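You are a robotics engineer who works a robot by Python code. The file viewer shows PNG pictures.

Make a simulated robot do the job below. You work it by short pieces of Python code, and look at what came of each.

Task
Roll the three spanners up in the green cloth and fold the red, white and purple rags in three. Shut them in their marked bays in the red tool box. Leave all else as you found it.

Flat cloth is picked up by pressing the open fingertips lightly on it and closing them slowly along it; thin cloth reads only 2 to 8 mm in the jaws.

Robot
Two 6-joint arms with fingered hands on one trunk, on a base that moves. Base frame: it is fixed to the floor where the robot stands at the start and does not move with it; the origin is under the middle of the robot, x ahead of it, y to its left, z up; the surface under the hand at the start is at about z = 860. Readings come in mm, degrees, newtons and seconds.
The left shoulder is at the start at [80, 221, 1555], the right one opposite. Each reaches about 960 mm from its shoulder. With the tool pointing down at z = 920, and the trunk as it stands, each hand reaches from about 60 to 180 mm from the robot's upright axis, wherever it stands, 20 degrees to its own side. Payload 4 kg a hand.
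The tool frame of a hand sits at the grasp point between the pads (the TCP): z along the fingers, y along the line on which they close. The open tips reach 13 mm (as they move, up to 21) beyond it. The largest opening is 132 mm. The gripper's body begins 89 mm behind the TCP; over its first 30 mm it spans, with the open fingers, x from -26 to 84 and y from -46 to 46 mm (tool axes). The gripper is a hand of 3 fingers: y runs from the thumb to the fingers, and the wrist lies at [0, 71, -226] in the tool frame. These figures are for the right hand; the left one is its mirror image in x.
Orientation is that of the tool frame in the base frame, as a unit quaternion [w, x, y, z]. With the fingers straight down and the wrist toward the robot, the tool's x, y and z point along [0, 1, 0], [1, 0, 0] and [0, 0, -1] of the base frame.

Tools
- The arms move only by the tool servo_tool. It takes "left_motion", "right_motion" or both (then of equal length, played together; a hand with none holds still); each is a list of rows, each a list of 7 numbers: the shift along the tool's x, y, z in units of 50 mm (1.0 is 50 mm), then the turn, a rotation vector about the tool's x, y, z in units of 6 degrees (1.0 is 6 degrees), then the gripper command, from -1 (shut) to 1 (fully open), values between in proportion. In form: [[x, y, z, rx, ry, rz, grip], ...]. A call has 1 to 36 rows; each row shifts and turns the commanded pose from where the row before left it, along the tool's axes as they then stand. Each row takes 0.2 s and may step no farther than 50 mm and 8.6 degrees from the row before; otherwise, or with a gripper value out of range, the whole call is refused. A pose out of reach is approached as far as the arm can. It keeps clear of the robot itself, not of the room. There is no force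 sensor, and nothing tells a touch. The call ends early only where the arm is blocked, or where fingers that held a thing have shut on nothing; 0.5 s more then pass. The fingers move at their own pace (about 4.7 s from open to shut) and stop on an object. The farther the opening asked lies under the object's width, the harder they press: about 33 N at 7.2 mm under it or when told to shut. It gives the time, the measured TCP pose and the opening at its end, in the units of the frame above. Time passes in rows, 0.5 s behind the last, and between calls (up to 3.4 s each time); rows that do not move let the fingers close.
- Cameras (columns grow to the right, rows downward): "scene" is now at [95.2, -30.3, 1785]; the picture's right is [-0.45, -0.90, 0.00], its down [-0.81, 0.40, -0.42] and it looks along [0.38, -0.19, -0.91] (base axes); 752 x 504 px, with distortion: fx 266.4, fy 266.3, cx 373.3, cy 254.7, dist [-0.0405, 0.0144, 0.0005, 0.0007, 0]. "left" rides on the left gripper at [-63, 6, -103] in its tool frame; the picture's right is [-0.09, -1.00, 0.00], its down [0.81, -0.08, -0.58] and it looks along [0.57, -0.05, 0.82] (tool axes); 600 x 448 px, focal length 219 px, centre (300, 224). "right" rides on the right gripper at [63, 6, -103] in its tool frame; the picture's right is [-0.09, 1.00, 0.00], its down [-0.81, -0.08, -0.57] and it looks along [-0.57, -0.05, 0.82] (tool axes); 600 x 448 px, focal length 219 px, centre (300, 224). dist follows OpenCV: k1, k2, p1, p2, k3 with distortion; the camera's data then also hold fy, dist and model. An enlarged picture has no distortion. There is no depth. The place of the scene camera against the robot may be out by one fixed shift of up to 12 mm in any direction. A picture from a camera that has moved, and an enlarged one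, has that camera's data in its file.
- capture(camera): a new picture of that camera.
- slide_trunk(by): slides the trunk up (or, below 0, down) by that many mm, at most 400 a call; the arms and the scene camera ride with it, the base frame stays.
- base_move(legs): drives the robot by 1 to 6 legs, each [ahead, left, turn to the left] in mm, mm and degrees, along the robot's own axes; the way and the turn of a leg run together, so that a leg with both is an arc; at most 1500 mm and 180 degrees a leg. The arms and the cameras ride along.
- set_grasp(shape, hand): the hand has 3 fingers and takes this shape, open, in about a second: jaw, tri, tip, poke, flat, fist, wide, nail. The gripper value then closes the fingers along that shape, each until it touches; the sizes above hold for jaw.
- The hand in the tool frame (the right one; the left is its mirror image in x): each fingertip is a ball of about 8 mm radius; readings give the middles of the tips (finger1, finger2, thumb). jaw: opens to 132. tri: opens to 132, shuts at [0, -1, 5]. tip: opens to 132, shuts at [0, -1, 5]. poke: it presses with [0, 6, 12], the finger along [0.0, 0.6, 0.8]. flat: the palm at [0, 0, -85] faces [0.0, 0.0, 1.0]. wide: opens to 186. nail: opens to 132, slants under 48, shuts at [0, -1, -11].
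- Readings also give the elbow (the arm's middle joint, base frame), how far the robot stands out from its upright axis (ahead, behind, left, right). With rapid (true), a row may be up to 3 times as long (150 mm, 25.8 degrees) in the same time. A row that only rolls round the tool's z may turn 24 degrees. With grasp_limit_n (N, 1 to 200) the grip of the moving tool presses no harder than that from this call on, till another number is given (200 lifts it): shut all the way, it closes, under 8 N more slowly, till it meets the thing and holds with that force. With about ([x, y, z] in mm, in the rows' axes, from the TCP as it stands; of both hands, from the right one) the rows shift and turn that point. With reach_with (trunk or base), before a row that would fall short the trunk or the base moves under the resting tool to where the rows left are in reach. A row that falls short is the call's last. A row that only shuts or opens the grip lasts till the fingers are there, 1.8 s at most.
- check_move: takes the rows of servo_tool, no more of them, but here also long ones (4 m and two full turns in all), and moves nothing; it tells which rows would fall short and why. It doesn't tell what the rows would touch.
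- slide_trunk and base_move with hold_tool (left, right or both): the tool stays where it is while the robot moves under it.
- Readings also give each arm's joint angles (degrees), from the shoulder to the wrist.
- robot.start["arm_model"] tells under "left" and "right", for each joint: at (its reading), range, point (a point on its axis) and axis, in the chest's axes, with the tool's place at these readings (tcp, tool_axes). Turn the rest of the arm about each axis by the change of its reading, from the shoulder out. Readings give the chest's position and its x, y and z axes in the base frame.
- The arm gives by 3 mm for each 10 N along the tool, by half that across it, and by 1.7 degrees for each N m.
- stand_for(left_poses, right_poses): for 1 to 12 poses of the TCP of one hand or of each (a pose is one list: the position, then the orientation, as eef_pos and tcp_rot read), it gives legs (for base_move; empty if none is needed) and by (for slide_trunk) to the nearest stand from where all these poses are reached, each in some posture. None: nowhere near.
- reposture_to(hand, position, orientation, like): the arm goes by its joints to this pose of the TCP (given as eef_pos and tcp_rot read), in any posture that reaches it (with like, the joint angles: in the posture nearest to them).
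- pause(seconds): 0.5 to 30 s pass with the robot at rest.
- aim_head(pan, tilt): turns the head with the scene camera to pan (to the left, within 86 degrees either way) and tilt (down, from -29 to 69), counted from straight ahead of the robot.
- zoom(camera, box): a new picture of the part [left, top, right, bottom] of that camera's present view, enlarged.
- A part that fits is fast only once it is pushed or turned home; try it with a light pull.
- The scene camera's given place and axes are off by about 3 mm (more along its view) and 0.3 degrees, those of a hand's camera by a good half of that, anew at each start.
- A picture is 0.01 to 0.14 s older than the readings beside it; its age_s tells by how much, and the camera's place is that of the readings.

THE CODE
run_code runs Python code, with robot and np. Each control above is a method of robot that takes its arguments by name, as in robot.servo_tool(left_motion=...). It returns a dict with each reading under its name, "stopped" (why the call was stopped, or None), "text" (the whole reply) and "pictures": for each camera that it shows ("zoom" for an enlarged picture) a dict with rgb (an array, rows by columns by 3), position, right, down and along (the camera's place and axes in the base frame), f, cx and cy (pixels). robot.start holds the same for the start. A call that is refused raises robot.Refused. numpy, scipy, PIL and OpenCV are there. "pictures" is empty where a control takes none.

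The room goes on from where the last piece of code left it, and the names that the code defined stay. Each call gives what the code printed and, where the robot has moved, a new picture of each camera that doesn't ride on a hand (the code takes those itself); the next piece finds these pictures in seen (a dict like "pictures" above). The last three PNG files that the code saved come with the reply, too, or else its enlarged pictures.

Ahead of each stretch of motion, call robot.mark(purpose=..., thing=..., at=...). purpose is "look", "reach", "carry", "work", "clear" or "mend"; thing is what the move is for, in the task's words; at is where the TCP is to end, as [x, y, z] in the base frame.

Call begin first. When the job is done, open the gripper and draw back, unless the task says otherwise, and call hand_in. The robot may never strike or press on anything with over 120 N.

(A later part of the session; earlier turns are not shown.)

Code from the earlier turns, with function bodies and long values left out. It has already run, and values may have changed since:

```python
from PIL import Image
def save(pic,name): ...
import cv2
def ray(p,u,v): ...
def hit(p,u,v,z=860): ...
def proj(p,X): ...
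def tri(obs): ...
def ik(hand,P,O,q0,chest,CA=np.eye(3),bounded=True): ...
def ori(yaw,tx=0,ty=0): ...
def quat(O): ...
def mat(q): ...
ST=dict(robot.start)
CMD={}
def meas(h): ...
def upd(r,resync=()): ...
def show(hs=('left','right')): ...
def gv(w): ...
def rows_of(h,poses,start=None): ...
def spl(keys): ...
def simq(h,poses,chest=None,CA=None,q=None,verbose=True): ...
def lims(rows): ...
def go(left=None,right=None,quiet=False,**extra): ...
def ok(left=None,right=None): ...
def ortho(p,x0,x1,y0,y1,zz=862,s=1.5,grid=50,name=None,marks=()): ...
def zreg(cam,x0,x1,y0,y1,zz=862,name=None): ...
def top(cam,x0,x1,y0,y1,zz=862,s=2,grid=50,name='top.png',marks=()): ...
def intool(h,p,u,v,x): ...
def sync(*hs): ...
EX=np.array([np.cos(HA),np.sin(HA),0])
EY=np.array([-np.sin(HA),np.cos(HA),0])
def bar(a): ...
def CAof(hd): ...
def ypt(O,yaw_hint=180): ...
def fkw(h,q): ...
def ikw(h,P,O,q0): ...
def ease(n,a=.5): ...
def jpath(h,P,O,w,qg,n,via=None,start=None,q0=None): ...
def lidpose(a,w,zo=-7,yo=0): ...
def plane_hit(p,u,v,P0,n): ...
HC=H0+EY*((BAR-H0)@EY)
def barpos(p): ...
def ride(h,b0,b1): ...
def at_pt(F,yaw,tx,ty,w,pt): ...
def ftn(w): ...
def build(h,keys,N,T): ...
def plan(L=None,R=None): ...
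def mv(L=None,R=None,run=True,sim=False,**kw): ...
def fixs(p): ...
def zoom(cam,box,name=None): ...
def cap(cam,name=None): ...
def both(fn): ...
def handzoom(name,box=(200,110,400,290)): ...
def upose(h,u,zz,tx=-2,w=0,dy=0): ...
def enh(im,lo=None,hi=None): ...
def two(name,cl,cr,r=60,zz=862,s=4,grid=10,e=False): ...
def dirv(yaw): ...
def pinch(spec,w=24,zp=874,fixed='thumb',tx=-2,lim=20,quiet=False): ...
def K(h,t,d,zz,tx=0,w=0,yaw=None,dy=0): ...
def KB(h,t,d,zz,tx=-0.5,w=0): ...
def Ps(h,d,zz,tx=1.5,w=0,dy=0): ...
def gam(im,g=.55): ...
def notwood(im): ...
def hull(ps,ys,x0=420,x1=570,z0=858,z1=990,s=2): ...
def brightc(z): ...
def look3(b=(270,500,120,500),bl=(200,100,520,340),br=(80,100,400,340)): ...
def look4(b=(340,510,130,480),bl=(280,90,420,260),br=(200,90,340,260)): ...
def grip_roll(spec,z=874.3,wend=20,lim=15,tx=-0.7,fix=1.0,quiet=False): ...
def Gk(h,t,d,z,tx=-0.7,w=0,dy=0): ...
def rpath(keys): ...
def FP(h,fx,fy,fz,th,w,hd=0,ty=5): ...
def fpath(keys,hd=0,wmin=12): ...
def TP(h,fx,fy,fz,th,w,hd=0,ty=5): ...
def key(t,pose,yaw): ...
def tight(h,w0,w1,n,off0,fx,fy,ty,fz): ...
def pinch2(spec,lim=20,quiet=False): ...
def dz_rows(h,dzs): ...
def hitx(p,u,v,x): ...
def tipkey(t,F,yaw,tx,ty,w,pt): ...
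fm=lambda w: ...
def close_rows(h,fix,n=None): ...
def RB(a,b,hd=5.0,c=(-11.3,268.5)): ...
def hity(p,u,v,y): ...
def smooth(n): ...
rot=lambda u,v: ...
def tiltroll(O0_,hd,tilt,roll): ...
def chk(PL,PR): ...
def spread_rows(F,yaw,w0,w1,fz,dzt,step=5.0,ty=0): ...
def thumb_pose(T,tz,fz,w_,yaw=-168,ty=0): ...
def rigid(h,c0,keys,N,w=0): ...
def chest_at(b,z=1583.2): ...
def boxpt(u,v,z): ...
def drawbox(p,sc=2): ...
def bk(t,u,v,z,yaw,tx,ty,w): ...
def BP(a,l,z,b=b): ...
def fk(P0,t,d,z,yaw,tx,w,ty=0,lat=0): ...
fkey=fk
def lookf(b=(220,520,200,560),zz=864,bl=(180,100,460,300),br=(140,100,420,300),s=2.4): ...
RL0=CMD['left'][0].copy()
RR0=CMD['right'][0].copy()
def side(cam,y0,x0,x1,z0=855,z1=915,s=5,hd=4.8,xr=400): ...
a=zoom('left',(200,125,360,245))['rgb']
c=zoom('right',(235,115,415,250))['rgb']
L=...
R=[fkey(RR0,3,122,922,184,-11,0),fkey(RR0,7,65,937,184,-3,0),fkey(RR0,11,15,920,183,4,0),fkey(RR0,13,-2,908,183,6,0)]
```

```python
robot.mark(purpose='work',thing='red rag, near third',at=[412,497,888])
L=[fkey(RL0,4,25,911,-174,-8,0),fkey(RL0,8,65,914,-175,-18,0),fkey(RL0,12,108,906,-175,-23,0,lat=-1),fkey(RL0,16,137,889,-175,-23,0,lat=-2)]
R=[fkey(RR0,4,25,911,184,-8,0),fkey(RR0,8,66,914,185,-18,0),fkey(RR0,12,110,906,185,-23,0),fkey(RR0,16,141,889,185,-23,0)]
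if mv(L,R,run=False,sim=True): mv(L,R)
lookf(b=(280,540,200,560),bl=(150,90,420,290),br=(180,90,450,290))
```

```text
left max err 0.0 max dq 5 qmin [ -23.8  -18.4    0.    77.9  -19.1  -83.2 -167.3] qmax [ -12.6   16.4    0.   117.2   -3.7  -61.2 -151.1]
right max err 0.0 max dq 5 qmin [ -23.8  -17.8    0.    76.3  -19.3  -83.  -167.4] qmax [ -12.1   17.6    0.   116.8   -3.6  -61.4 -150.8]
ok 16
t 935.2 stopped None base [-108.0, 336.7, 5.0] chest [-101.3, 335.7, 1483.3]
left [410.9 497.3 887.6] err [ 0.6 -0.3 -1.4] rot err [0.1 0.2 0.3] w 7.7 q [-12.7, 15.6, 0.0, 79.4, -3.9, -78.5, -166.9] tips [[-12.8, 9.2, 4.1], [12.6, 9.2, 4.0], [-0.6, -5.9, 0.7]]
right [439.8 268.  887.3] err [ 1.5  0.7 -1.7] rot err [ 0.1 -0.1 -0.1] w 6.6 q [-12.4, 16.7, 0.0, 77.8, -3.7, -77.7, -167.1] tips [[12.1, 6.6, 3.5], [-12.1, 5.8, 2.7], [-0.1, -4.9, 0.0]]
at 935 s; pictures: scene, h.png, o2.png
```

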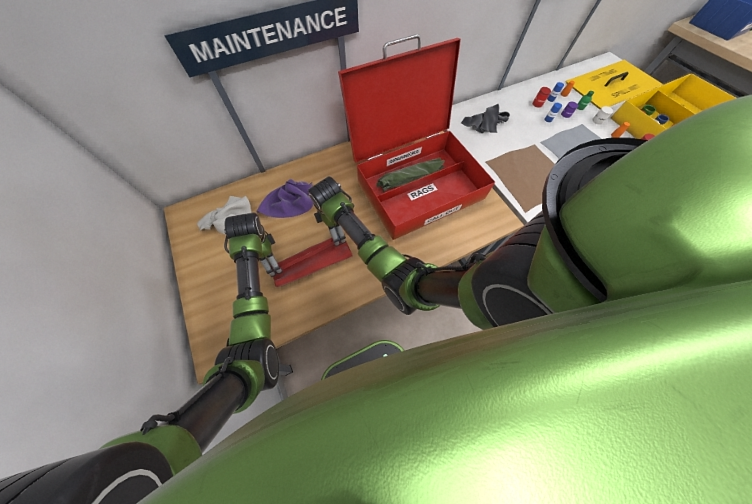

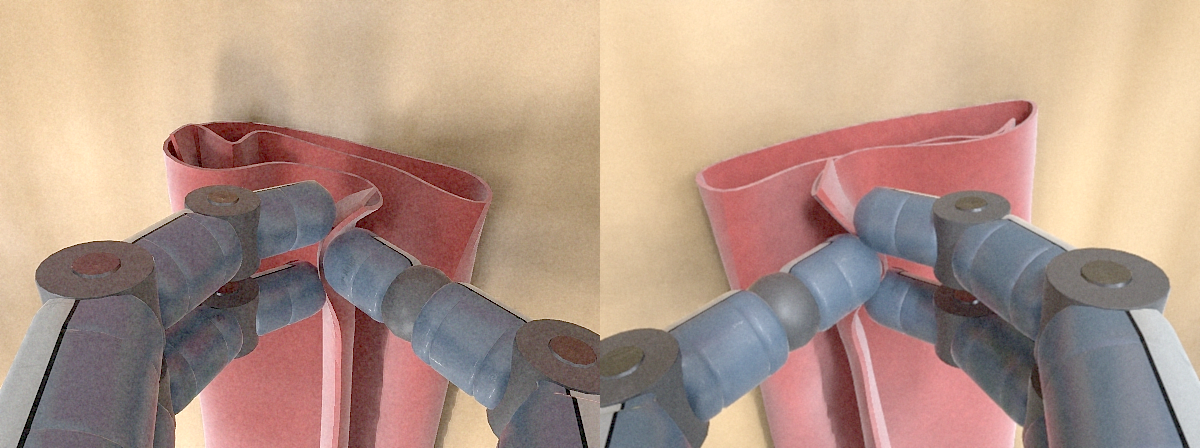

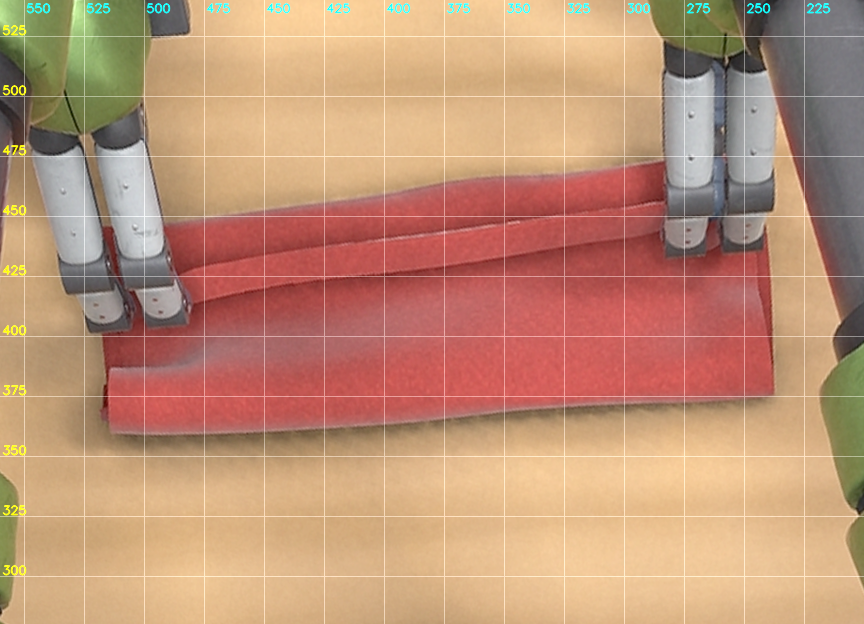

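```python
L=[fkey(RL0,3,118,908,-175,-23,0,lat=-1),fkey(RL0,6,92,910,-175,-23,0,lat=-1),fkey(RL0,9,110,892,-175,-23,0,lat=-1),fkey(RL0,11,119,885,-175,-23,0,lat=-1)]
R=[fkey(RR0,3,130,902,185,-23,0),fkey(RR0,6,118,902,185,-23,0),fkey(RR0,9,129,890,185,-23,0),fkey(RR0,11,134,885,185,-23,0)]
if mv(L,R,run=False): mv(L,R)
lookf(b=(280,540,200,560),bl=(150,90,420,290),br=(180,90,450,290))
```

```text
ok 11
t 937.9 stopped None base [-108.0, 336.7, 5.0] chest [-101.7, 335.6, 1483.3]
left [393.2 496.2 884. ] err [ 0.9 -0.9 -1. ] rot err [0.1 0.2 0.3] w 7.6 q [-13.1, 12.9, 0.0, 82.6, -4.0, -79.0, -166.6] tips [[-12.8, 9.2, 4.1], [12.3, 8.5, 3.1], [-0.6, -5.9, 0.7]]
right [432.2 267.4 883.1] err [ 0.9  0.7 -1.9] rot err [ 0.1 -0.1 -0.1] w 6.5 q [-12.6, 15.5, 0.0, 78.8, -3.8, -77.5, -166.9] tips [[12.1, 6.6, 3.5], [-12.1, 5.8, 2.7], [-0.1, -4.9, 0.0]]
at 938 s; pictures: scene, h.png, o2.png
```

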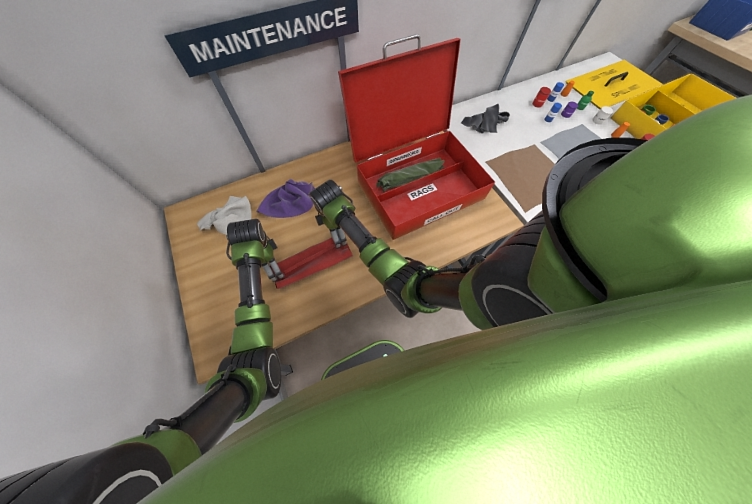

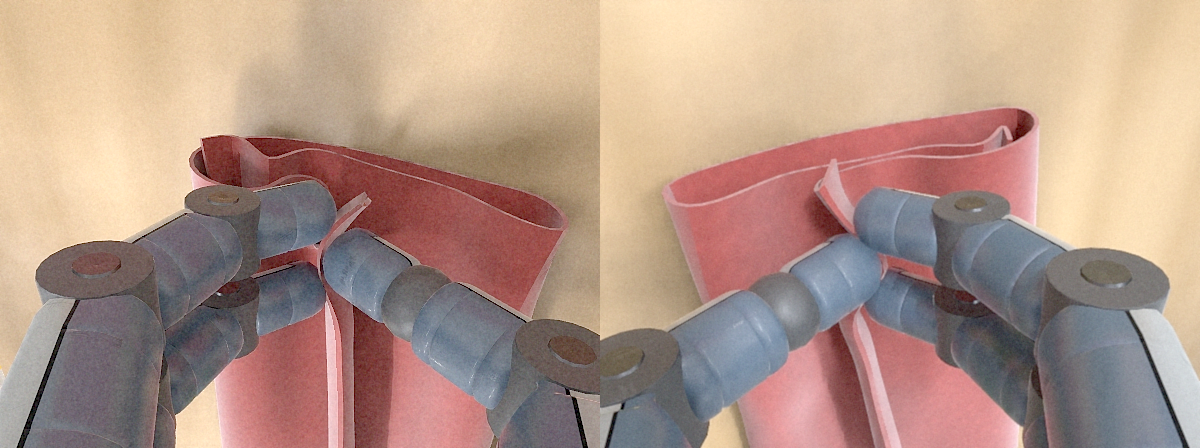

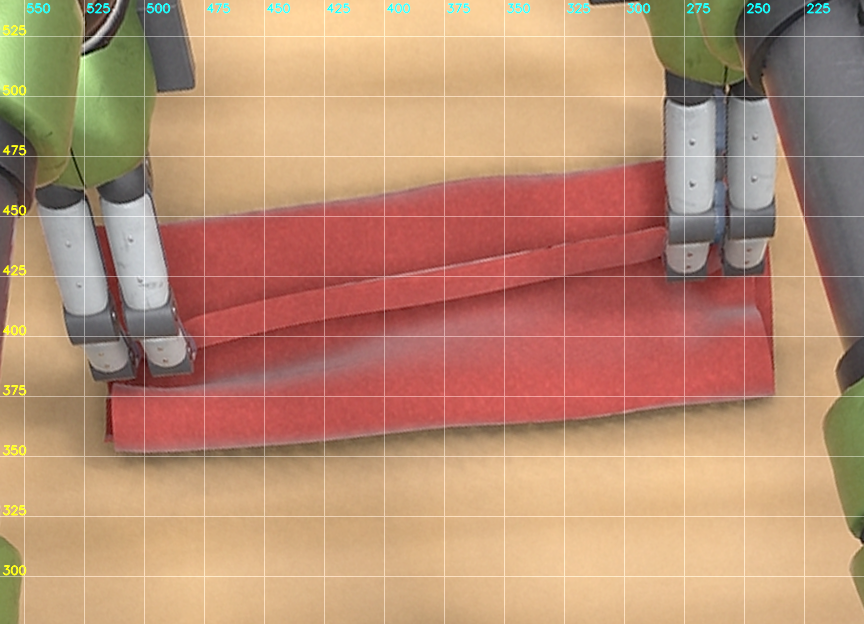

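```python
L=[fkey(RL0,3,131,885,-175,-18,0,lat=-1),fkey(RL0,6,134,885.5,-175,-11,17,lat=-1),fkey(RL0,12,176,886,-175,-6,18,lat=-1),fkey(RL0,14,178,897,-175,-4,28,lat=-1),(18,424,497,904,-174,-2,0,44)]
R=[fkey(RR0,3,140,885.5,185,-18,0),fkey(RR0,6,143,886,185,-11,17),fkey(RR0,12,184,886.5,185,-6,18),fkey(RR0,14,186,897,185,-4,28),(18,453,270,904,185,-2,0,44)]
if mv(L,R,run=False,sim=True): mv(L,R)
lookf(b=(300,520,200,560),bl=(150,90,420,290),br=(180,90,450,290))
two('o.png',(410,490),(435,272),r=70,zz=868,s=4,grid=10,e=True)
```

```text
left max err 0.0 max dq 2 qmin [ -15.2    5.1    0.    82.2  -11.   -77.3 -166.9] qmax [ -13.    13.1    0.    94.2   -4.2  -62.2 -162.2]
right max err 0.0 max dq 2 qmin [ -14.4    6.3    0.    78.9  -10.   -76.4 -167.1] qmax [ -12.5   15.5    0.    92.8   -4.   -61.6 -163.7]
ok 18
t 942.1 stopped None base [-108.0, 336.7, 5.0] chest [-102.6, 335.6, 1483.3]
left [425.1 497.2 902. ] err [ 1.1  0.2 -2. ] rot err [ 0.1 -0.   0.2] w 43.0 q [-15.3, 4.7, 0.0, 94.6, -11.3, -62.8, -161.9] tips [[-12.1, 30.0, 5.3], [11.6, 30.0, 4.0], [0.0, -30.8, 3.5]]
right [454.8 270.4 902.7] err [ 1.8  0.4 -1.3] rot err [ 0.1 -0.  -0.1] w 43.7 q [-14.5, 6.0, 0.0, 93.2, -10.1, -62.4, -163.6] tips [[11.5, 30.0, 4.7], [-11.6, 29.0, 5.8], [-0.4, -30.7, 5.0]]
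at 942 s; pictures: scene, h.png, o2.png, o.png
```

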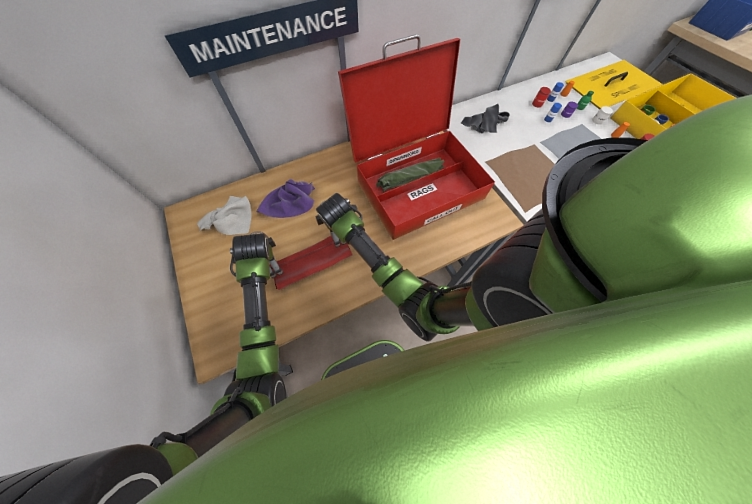

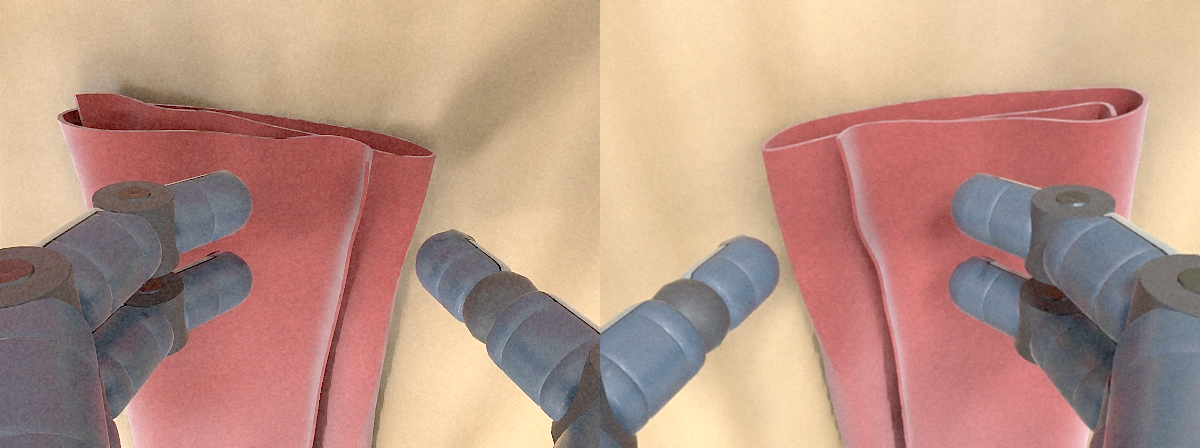

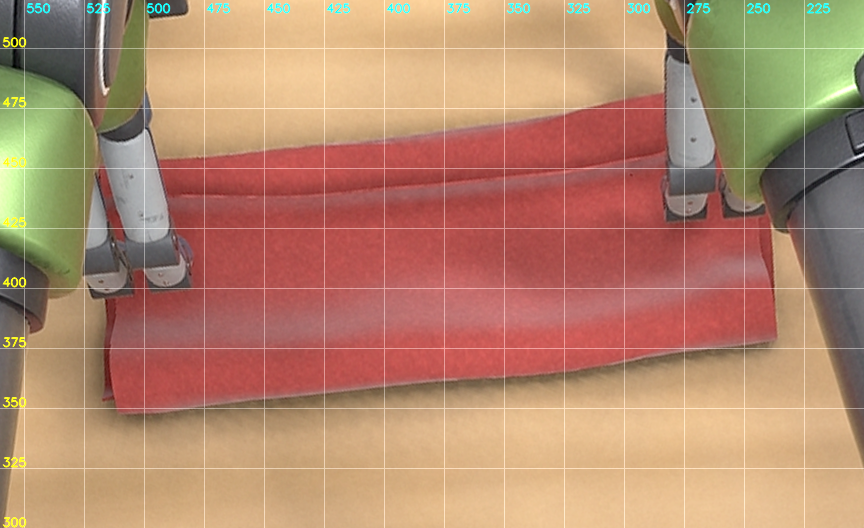

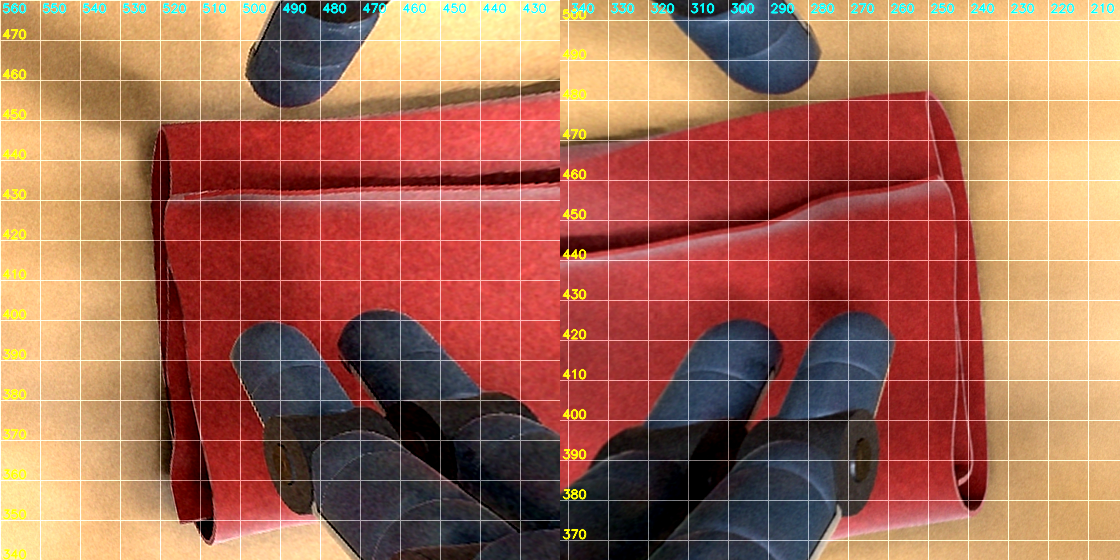

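```python
robot.mark(purpose='reach',thing='folded red rag',at=[428,495,873])
mv([(2,427,495,893,-175,-5,0,50)],[(2,457,271,893,186,-5,0,50)],quiet=True)
r=pinch2({'left':dict(x=427.5,y=495,yaw=-175,tx=-5,ty=0,w=50,z=874.2,fix=-1),'right':dict(x=457,y=271,yaw=186,tx=-5,ty=0,w=50,z=873.9,fix=-1)},lim=20)
a=zoom('left',(215,125,375,255))['rgb'];c=zoom('right',(225,125,385,255))['rgb']
Image.fromarray(np.hstack([gam(a,.5),gam(c,.5)])).save('h.png')
```

```text
t 946.4 stopped None base [-108.0, 336.7, 5.0] chest [-103.0, 335.5, 1483.4]
left [406.3 493.2 874.8] err [1.7 0.2 0.6] rot err [ 0.1 -0.   0.1] w 10.1 q [-15.7, 3.7, 0.0, 91.8, -10.3, -61.7, -162.2] tips [[-11.9, 9.0, 3.1], [12.0, 7.3, 3.2], [-0.6, -7.2, 0.9]]
right [436.2 269.7 873.6] err [ 2.1  1.1 -0.3] rot err [-0.1 -0.2  0.1] w 13.1 q [-14.9, 4.9, 0.0, 90.1, -9.3, -60.8, -164.0] tips [[11.9, 8.9, 1.8], [-11.7, 8.5, 3.4], [-0.4, -7.4, -0.5]]
at 946 s; pictures: scene, h.png
```

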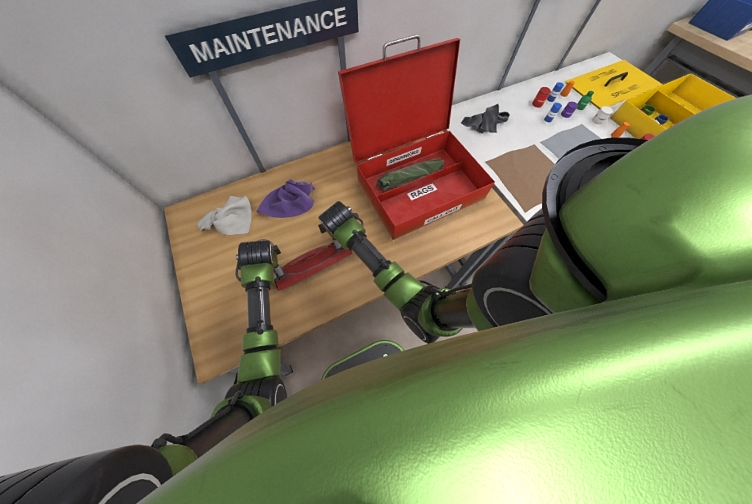

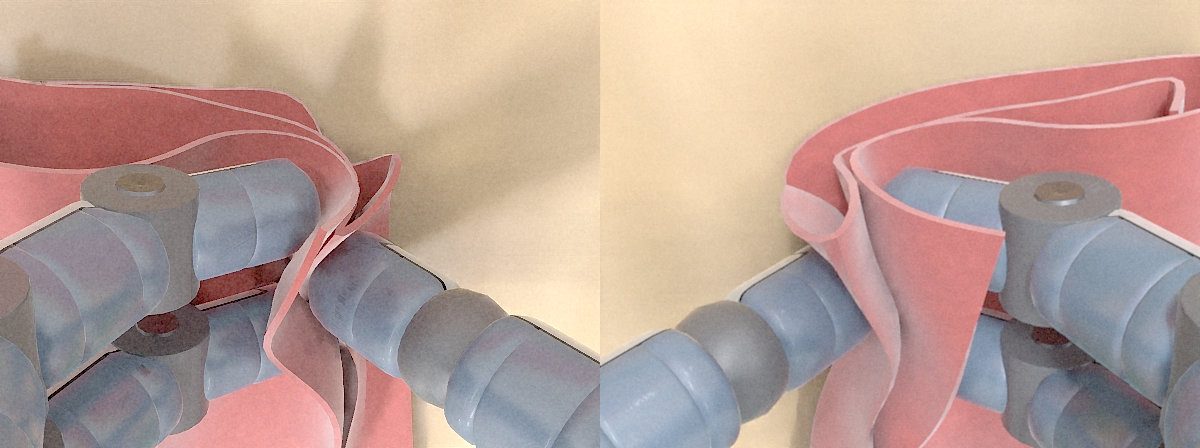

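```python
robot.mark(purpose='carry',thing='folded red rag',at=[480,-5,885])
RL0=CMD['left'][0].copy();RR0=CMD['right'][0].copy()
L=[fkey(RL0,2,-1,882,-175,-5,0),fkey(RL0,6,-18,935,-175,-5,0),fkey(RL0,14,-5,1075,-175,-8,0)]
R=[fkey(RR0,2,-1,882,186,-5,0),fkey(RR0,6,-22,935,185,-5,0),fkey(RR0,14,-14,1075,185,-8,0)]
if mv(L,R,run=False,sim=True): mv(L,R)
a=zoom('left',(200,100,420,290))['rgb'];c=zoom('right',(180,100,400,290))['rgb']
Image.fromarray(np.hstack([gam(a,.6),gam(c,.6)])).save('h.png')
cl=cap('left');Image.fromarray(gam(ortho(cl,-900,500,-1700,300,0,.5,100),.7)).save('o.png')
```

```text
left max err 0.0 max dq 4 qmin [ -16.3    2.1    0.    91.4  -10.   -96.8 -168. ] qmax [ -15.3   13.2    0.   114.7   -8.   -61.9 -162.5]
right max err 0.0 max dq 4 qmin [ -15.5    2.7    0.    90.    -9.3  -96.9 -168.2] qmax [ -14.6   13.1    0.   114.8   -7.8  -61.4 -164. ]
ok 14
t 949.8 stopped None base [-108.0, 336.7, 5.0] chest [-101.9, 335.6, 1483.3]
left [ 400.8  492.8 1073.6] err [ 1.2  0.2 -1.4] rot err [0.  0.1 0.1] w 8.7 q [-15.4, 12.8, 0.0, 115.5, -8.2, -97.1, -167.9] tips [[-12.2, 8.0, 2.7], [12.0, 7.3, 3.2], [-0.6, -7.2, 0.9]]
right [ 421.6  267.8 1072.5] err [ 1.4  0.4 -2.5] rot err [ 0.  -0.2 -0.1] w 10.4 q [-15.0, 12.5, 0.0, 115.7, -8.2, -96.7, -167.9] tips [[11.9, 8.2, 3.1], [-11.7, 8.5, 3.4], [-0.2, -7.8, 1.8]]
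at 950 s; pictures: scene, h.png, o.png
```

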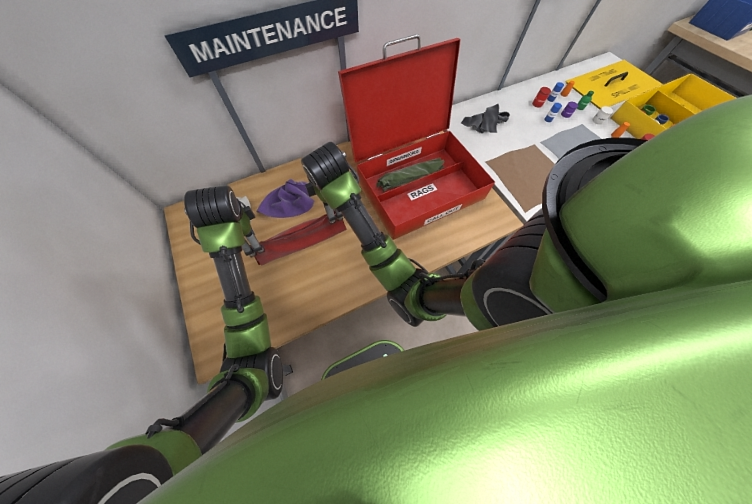

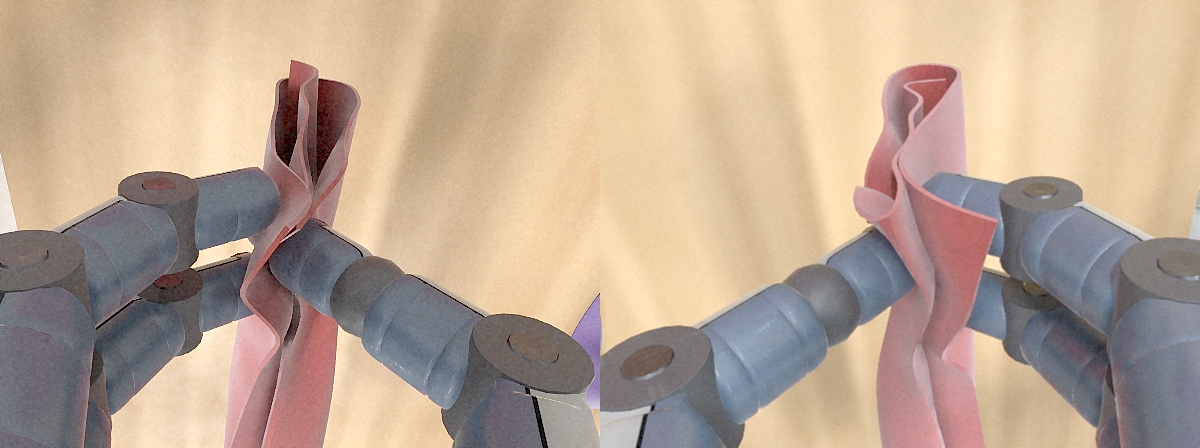

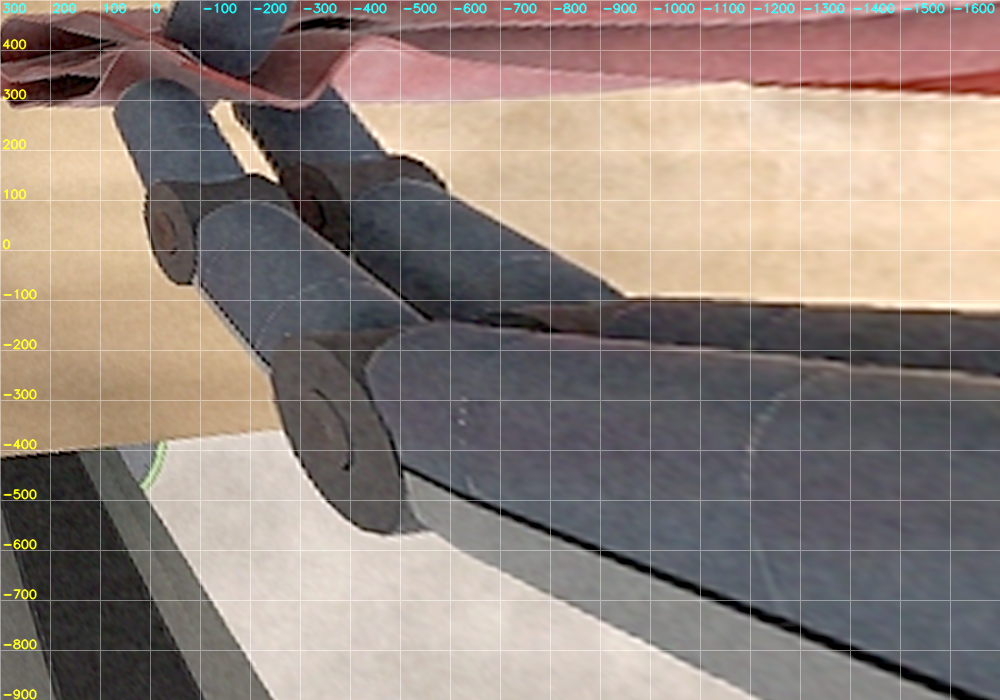

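```python
b0=list(ST['robot x, y, heading'])
r=robot.base_move(legs=[[0,-476,0]]);upd(r);b1=ST['robot x, y, heading']
ride('left',b0,b1);ride('right',b0,b1);show()
cl=cap('left');cr=cap('right')
Image.fromarray(np.hstack([drawbox(cl,1),drawbox(cr,1)])).save('h.png')
def uvb(p): d=np.array(p)-HC;return np.array([d@EX,d@EY,p[2]])
print(uvb(meas('left')[0]),uvb(meas('right')[0]))
Image.fromarray(np.vstack([side('left',meas('left')[0][1]+24,370,510,960,1100,4,xr=440),side('right',meas('right')[0][1]-24,390,530,960,1100,4,xr=460)])).save('h2.png')
```

```text
t 953.3 stopped None base [-62.3, -138.1, 5.4] chest [-59.0, -140.7, 1483.3]
left [ 443.5   17.7 1073.5] err [-0.7 -3.6 -1.5] rot err [ 0.   0.1 -0.2] w 8.7 q [-15.4, 12.8, 0.0, 115.4, -8.2, -97.1, -167.9] tips [[-12.2, 8.0, 2.7], [12.0, 7.3, 3.2], [-0.6, -7.2, 0.9]]
right [ 464.5 -207.4 1072.8] err [-1.8 -3.7 -2.2] rot err [ 0.  -0.2 -0.4] w 10.4 q [-15.0, 12.5, 0.0, 115.7, -8.2, -96.8, -167.9] tips [[11.9, 8.2, 3.1], [-11.7, 8.5, 3.4], [-0.2, -7.8, 1.8]]
[-250.9  140.9 1073.5] [-250.3  -85.1 1072.8]
at 953 s; pictures: scene, h.png, h2.png
```

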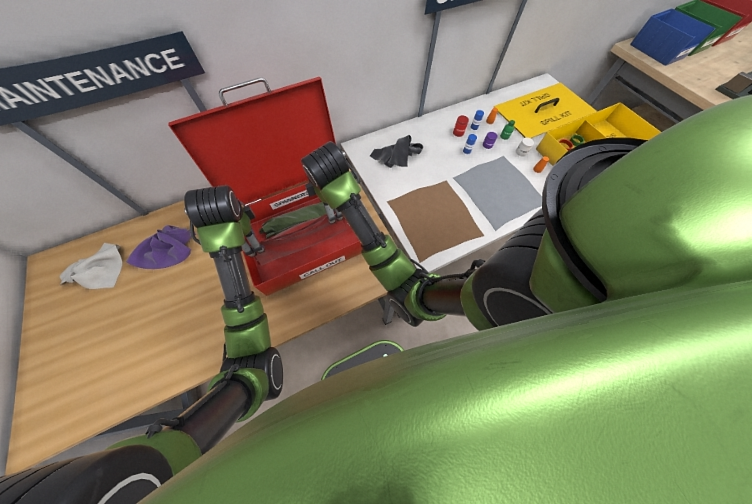

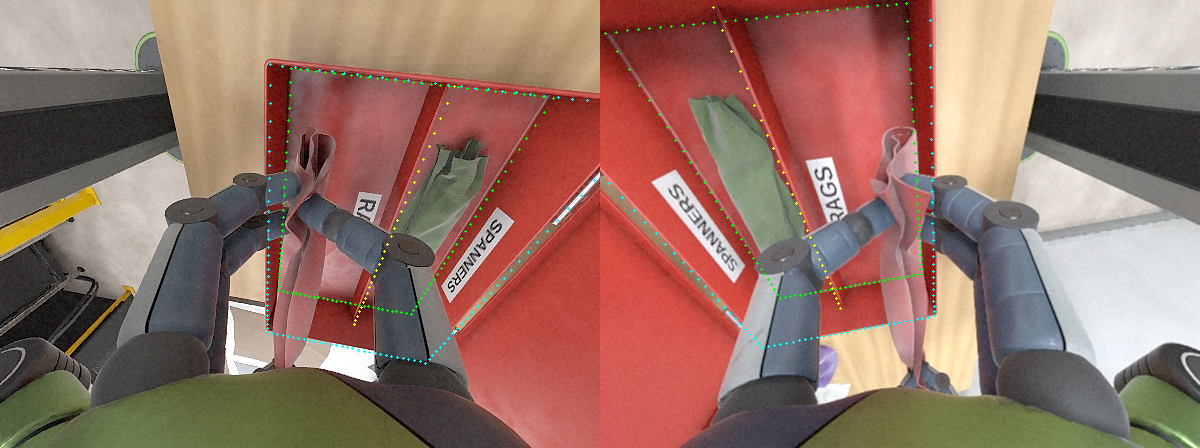

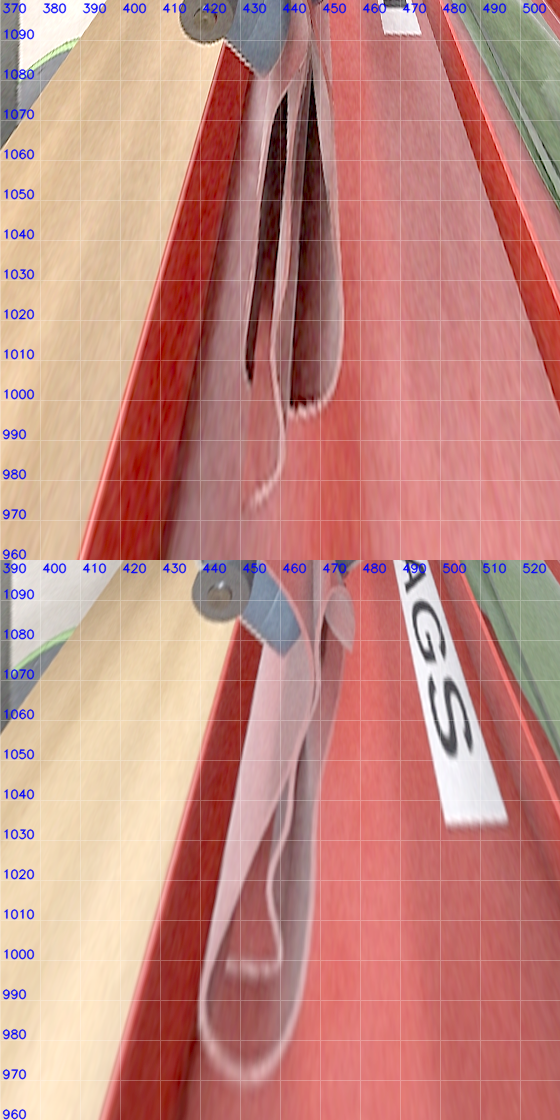

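```python
sync('left','right')
def both(t,u,z,tx,w,vl=113,vr=-113,yl=-175,yr=185,du=0): return bk(t,u,vl,z,yl,tx,0,w),bk(t,u+du,vr,z,yr,tx,0,w)
def kk(*ks): return [k[0] for k in ks],[k[1] for k in ks]
L,R=kk(both(4,-256,1015,-13,0,122,-104),both(8,-262,960,-18,0),both(11,-246,926,-15,0),both(14,-223,899,-9,0),both(17,-207,886,-3,0))
if mv(L,R,run=False,sim=True): mv(L,R)
lookf(b=(390,610,-340,110),bl=(150,90,420,290),br=(180,90,450,290),s=2)
```

```text
left max err 0.0 max dq 4 qmin [ -17.9   10.     0.    85.2  -12.1  -95.4 -167.1] qmax [ -15.9   12.8    0.   112.3   -6.4  -60.2 -159.6]
right max err 0.0 max dq 4 qmin [ -13.9    7.7    0.    88.2   -7.4  -95.2 -170.1] qmax [ -10.1   12.2    0.   113.1   -3.9  -59.7 -167.7]
ok 17
t 957.4 stopped None base [-62.3, -138.1, 5.5] chest [-59.4, -139.8, 1483.3]
left [489.1  -5.4 887.1] err [-0.6  0.7  1.1] rot err [0.2 0.2 0. ] w 8.8 q [-18.1, 9.5, 0.0, 86.5, -12.3, -61.0, -159.6] tips [[-12.2, 8.0, 2.7], [12.0, 7.3, 3.2], [-0.6, -7.2, 0.9]]
right [ 509.7 -230.7  886.2] err [-0.5  0.5  0.2] rot err [0.1 0.  0. ] w 8.9 q [-10.6, 7.1, 0.0, 89.4, -7.5, -60.0, -167.6] tips [[11.0, 8.7, 3.5], [-11.7, 8.5, 3.4], [-0.2, -7.8, 1.8]]
at 957 s; pictures: scene, h.png, o2.png
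```

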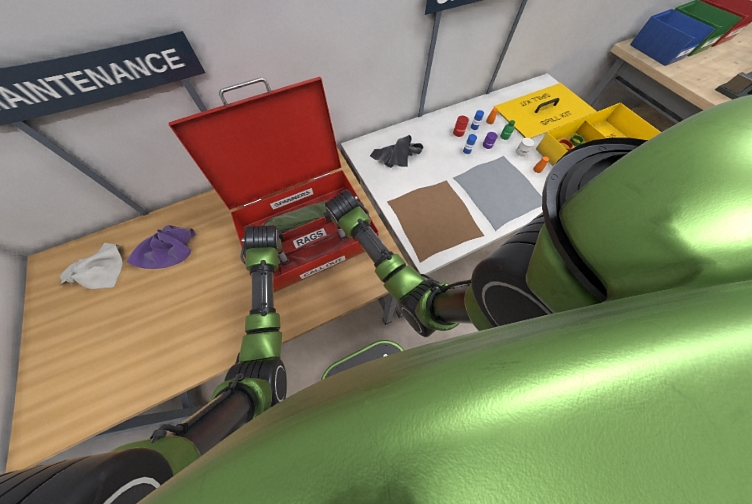

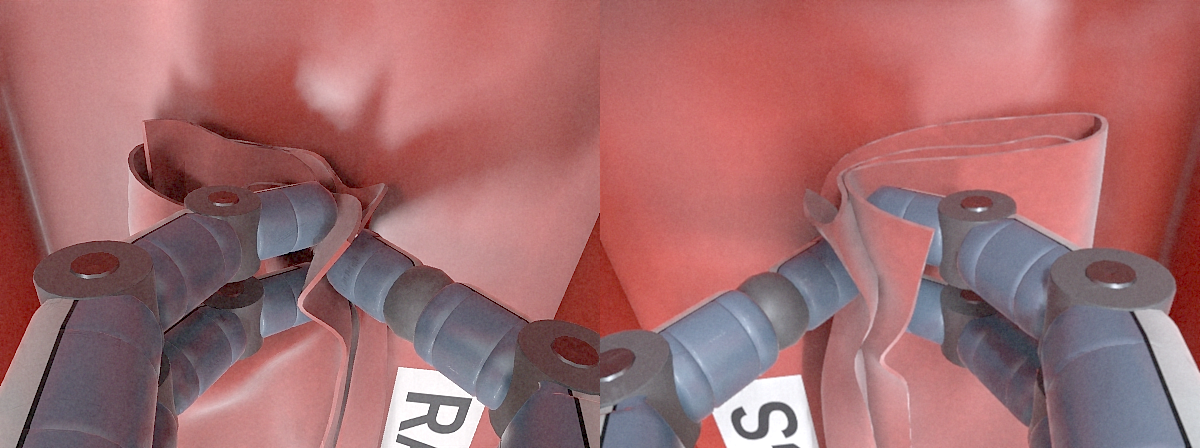

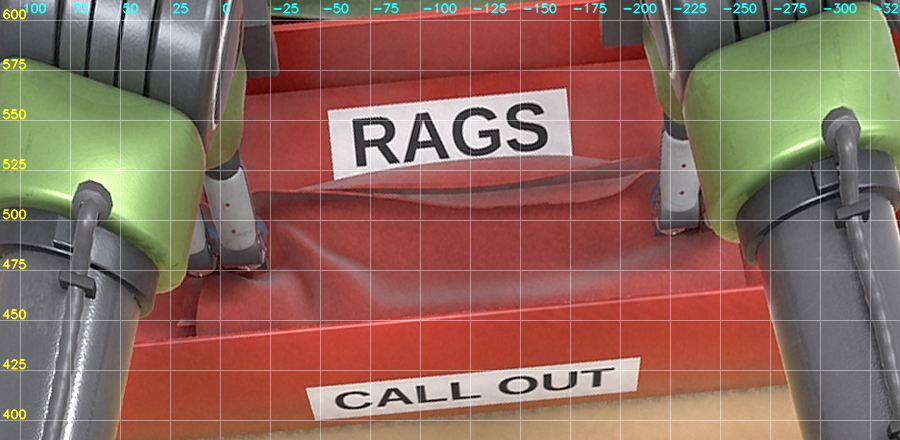

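```python
robot.mark(purpose='clear',thing='folded red rag',at=[470,0,1040])
L,R=kk(both(3,-207,884,-18,0),both(7,-205,884,-16,21),both(12,-181,886,9,20),both(15,-172,905,14,20),both(18,-165,950,10,20),both(23,-215,1030,0,24,125,-105))
if mv(L,R,run=False,sim=True): mv(L,R)
b=(380,610,-340,110)
ps={c:zreg(c,*b,870) for c in('scene','left','right')}
Image.fromarray(np.vstack([gam(ortho(ps[c],*b,870,2.1,25),.7) for c in ps])).save('o2.png')
```

```text
left max err 0.0 max dq 7 qmin [ -19.2    5.7    0.    72.6  -22.   -80.5 -164.9] qmax [ -15.9   19.8    0.   108.3   -6.1  -44.3 -152.3]
right max err 0.0 max dq 6 qmin [ -11.9    3.2    0.    76.   -13.5  -80.3 -170.3] qmax [  -9.    17.5    0.   110.3   -3.6  -42.5 -163.1]
ok 23
t 962.7 stopped None base [-62.3, -138.1, 5.5] chest [-59.4, -139.6, 1483.3]
left [ 479.4    5.4 1030.3] err [-1.3  0.3  0.3] rot err [0.  0.  0.2] w 24.6 q [-17.4, 10.1, 0.0, 109.6, -11.2, -81.1, -164.8] tips [[-12.9, 20.2, 5.5], [12.4, 20.4, 5.1], [0.2, -21.1, 3.5]]
right [ 500.4 -223.4 1030.6] err [-1.1  0.6  0.6] rot err [-0.1  0.1 -0.1] w 24.3 q [-12.2, 8.7, 0.0, 111.4, -8.2, -80.9, -169.0] tips [[12.4, 20.2, 5.7], [-11.7, 19.5, 5.0], [0.2, -20.5, 3.5]]
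at 963 s; pictures: scene, o2.png
```

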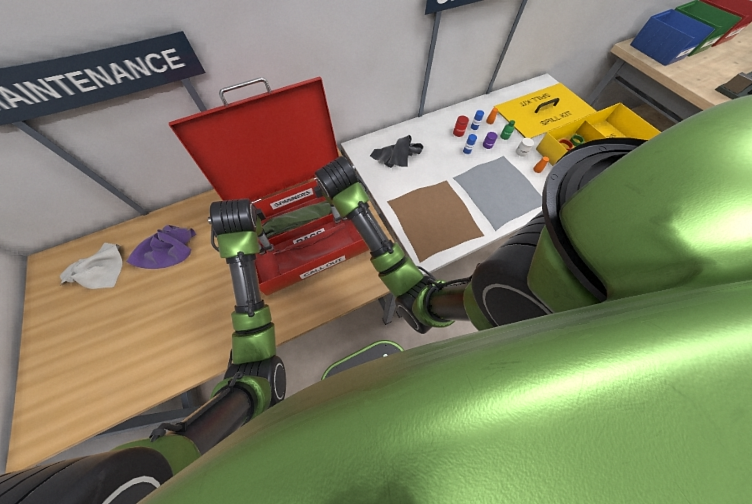

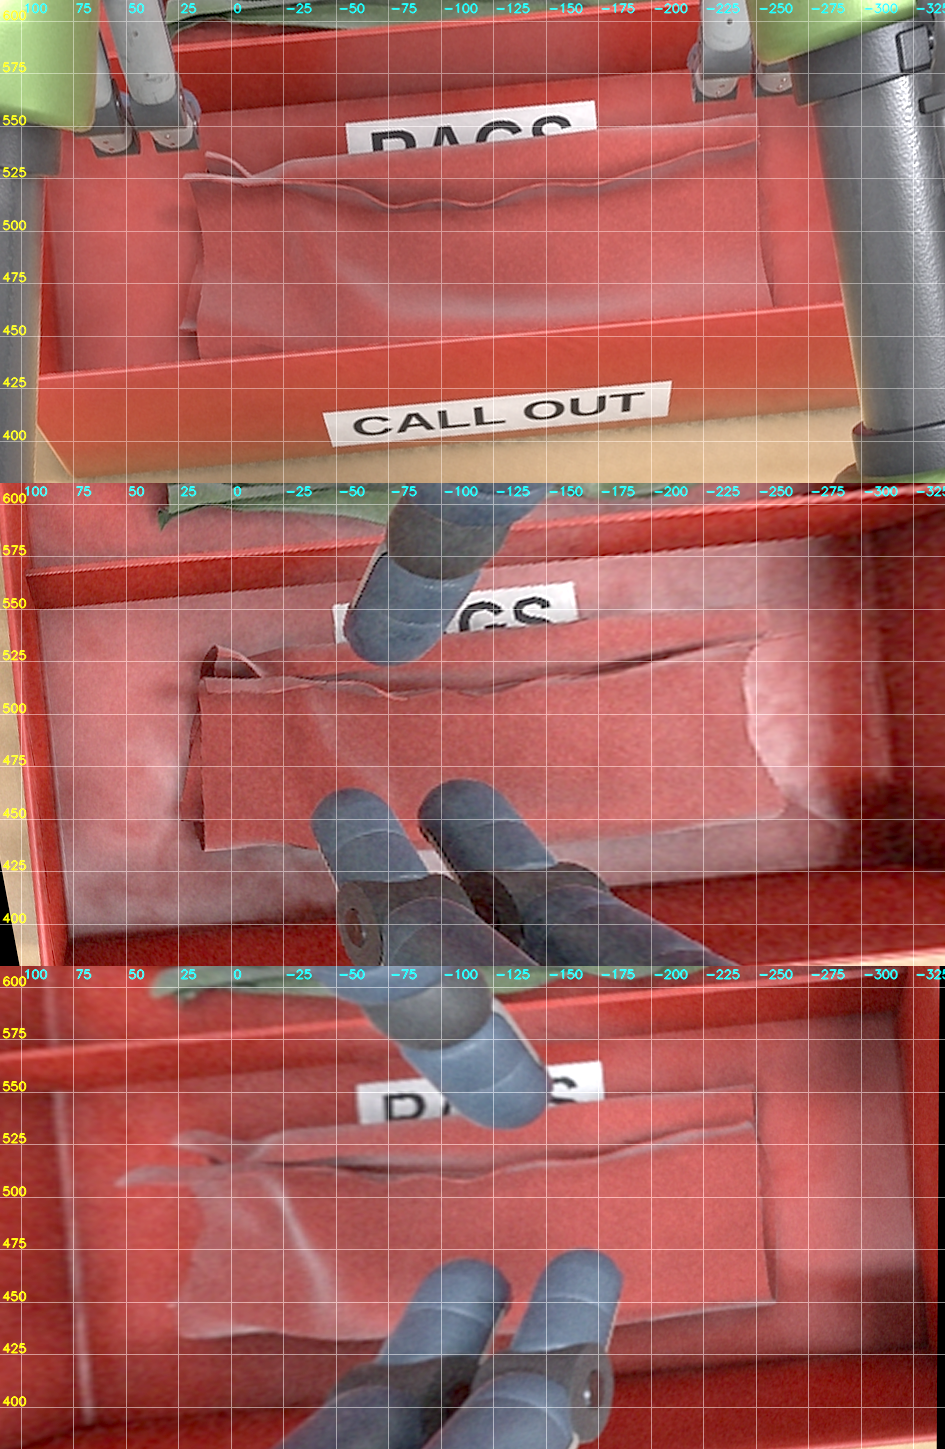

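```python
pl=zreg('left',420,560,-90,50,875);pr=zreg('right',420,570,-280,40,875);ps_=zreg('scene',420,570,-280,40,875)
Image.fromarray(np.hstack([gam(pl['rgb'],.8),gam(pr['rgb'],.8)])).save('h.png');Image.fromarray(gam(ps_['rgb'],.8)).save('h2.png')
```

```text
at 963 s; pictures: h.png, h2.png
```

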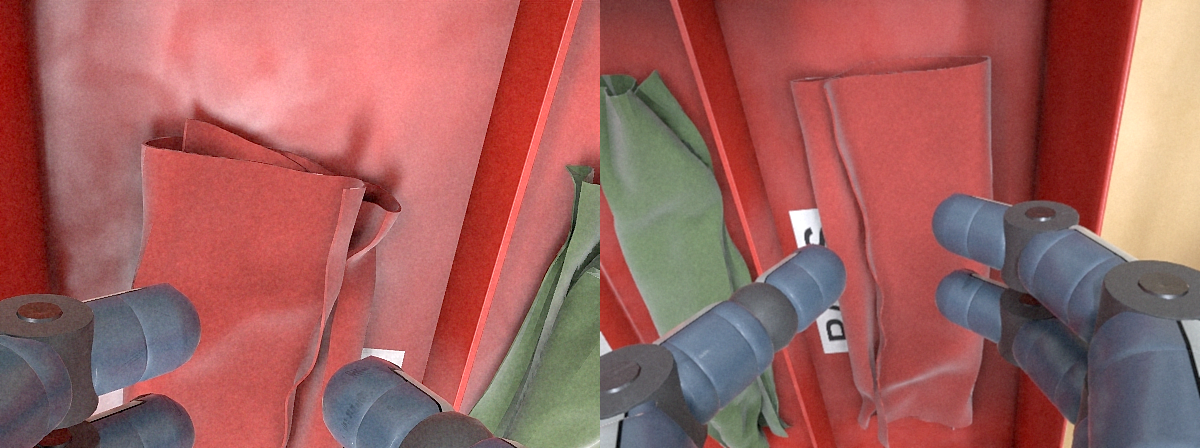

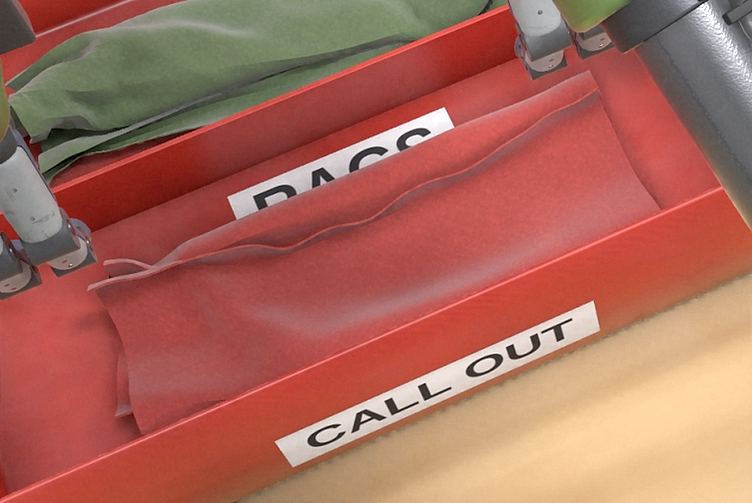

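```python
p1=zreg('scene',600,820,270,540,875);p2=zreg('scene',590,820,530,770,875)
Image.fromarray(gam(p1['rgb'],.8)).save('h.png');Image.fromarray(np.clip((p2['rgb'].astype(float)-90)*2,0,255).astype(np.uint8)).save('h2.png')
PA1,WA1=p1,p2
```

```text
at 963 s; pictures: h.png, h2.png
```

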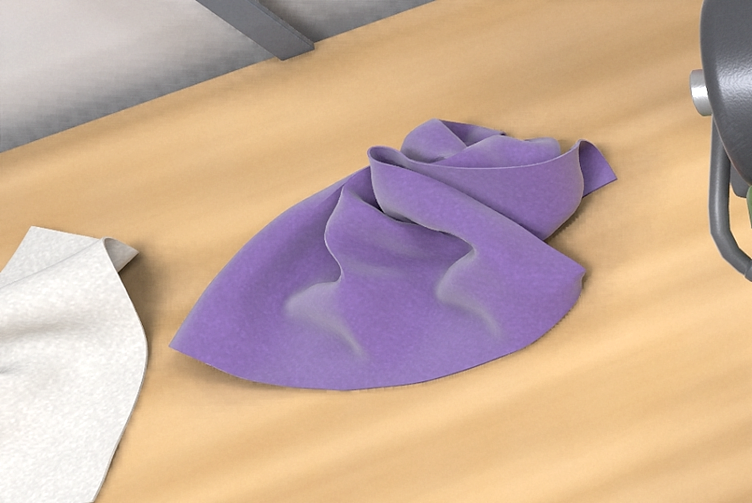

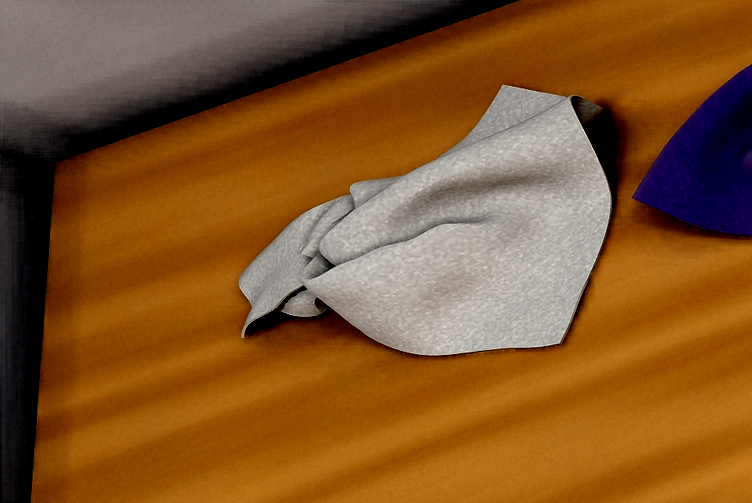

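```python
robot.mark(purpose='reach',thing='purple rag',at=[680,505,873])
r=robot.base_move(legs=[[88,490,-0.5]]);upd(r);sync('left','right');show()
b=(590,820,260,560)
pl=zreg('left',*b,870);pr=zreg('right',*b,870);ps_=zreg('scene',*b,870)
Image.fromarray(np.hstack([gam(pl['rgb'],.7),gam(pr['rgb'],.7)])).save('h.png');Image.fromarray(gam(ps_['rgb'],.8)).save('h2.png')
```

```text
t 965.8 stopped None base [-16.1, 358.3, 4.8] chest [-14.6, 357.0, 1483.3]
left [ 525.7  497.9 1030.3] err [0. 0. 0.] rot err [0. 0. 0.] w 24.6 q [-17.4, 10.2, 0.0, 109.4, -11.2, -81.1, -164.8] tips [[-12.9, 20.2, 5.5], [12.4, 20.4, 5.1], [0.2, -21.1, 3.5]]
right [ 544.6  268.5 1030. ] err [0. 0. 0.] rot err [0. 0. 0.] w 24.3 q [-12.2, 8.8, 0.0, 111.3, -8.2, -80.9, -169.1] tips [[12.4, 20.2, 5.7], [-11.7, 19.5, 5.0], [0.2, -20.5, 3.5]]
at 966 s; pictures: scene, h.png, h2.png
```

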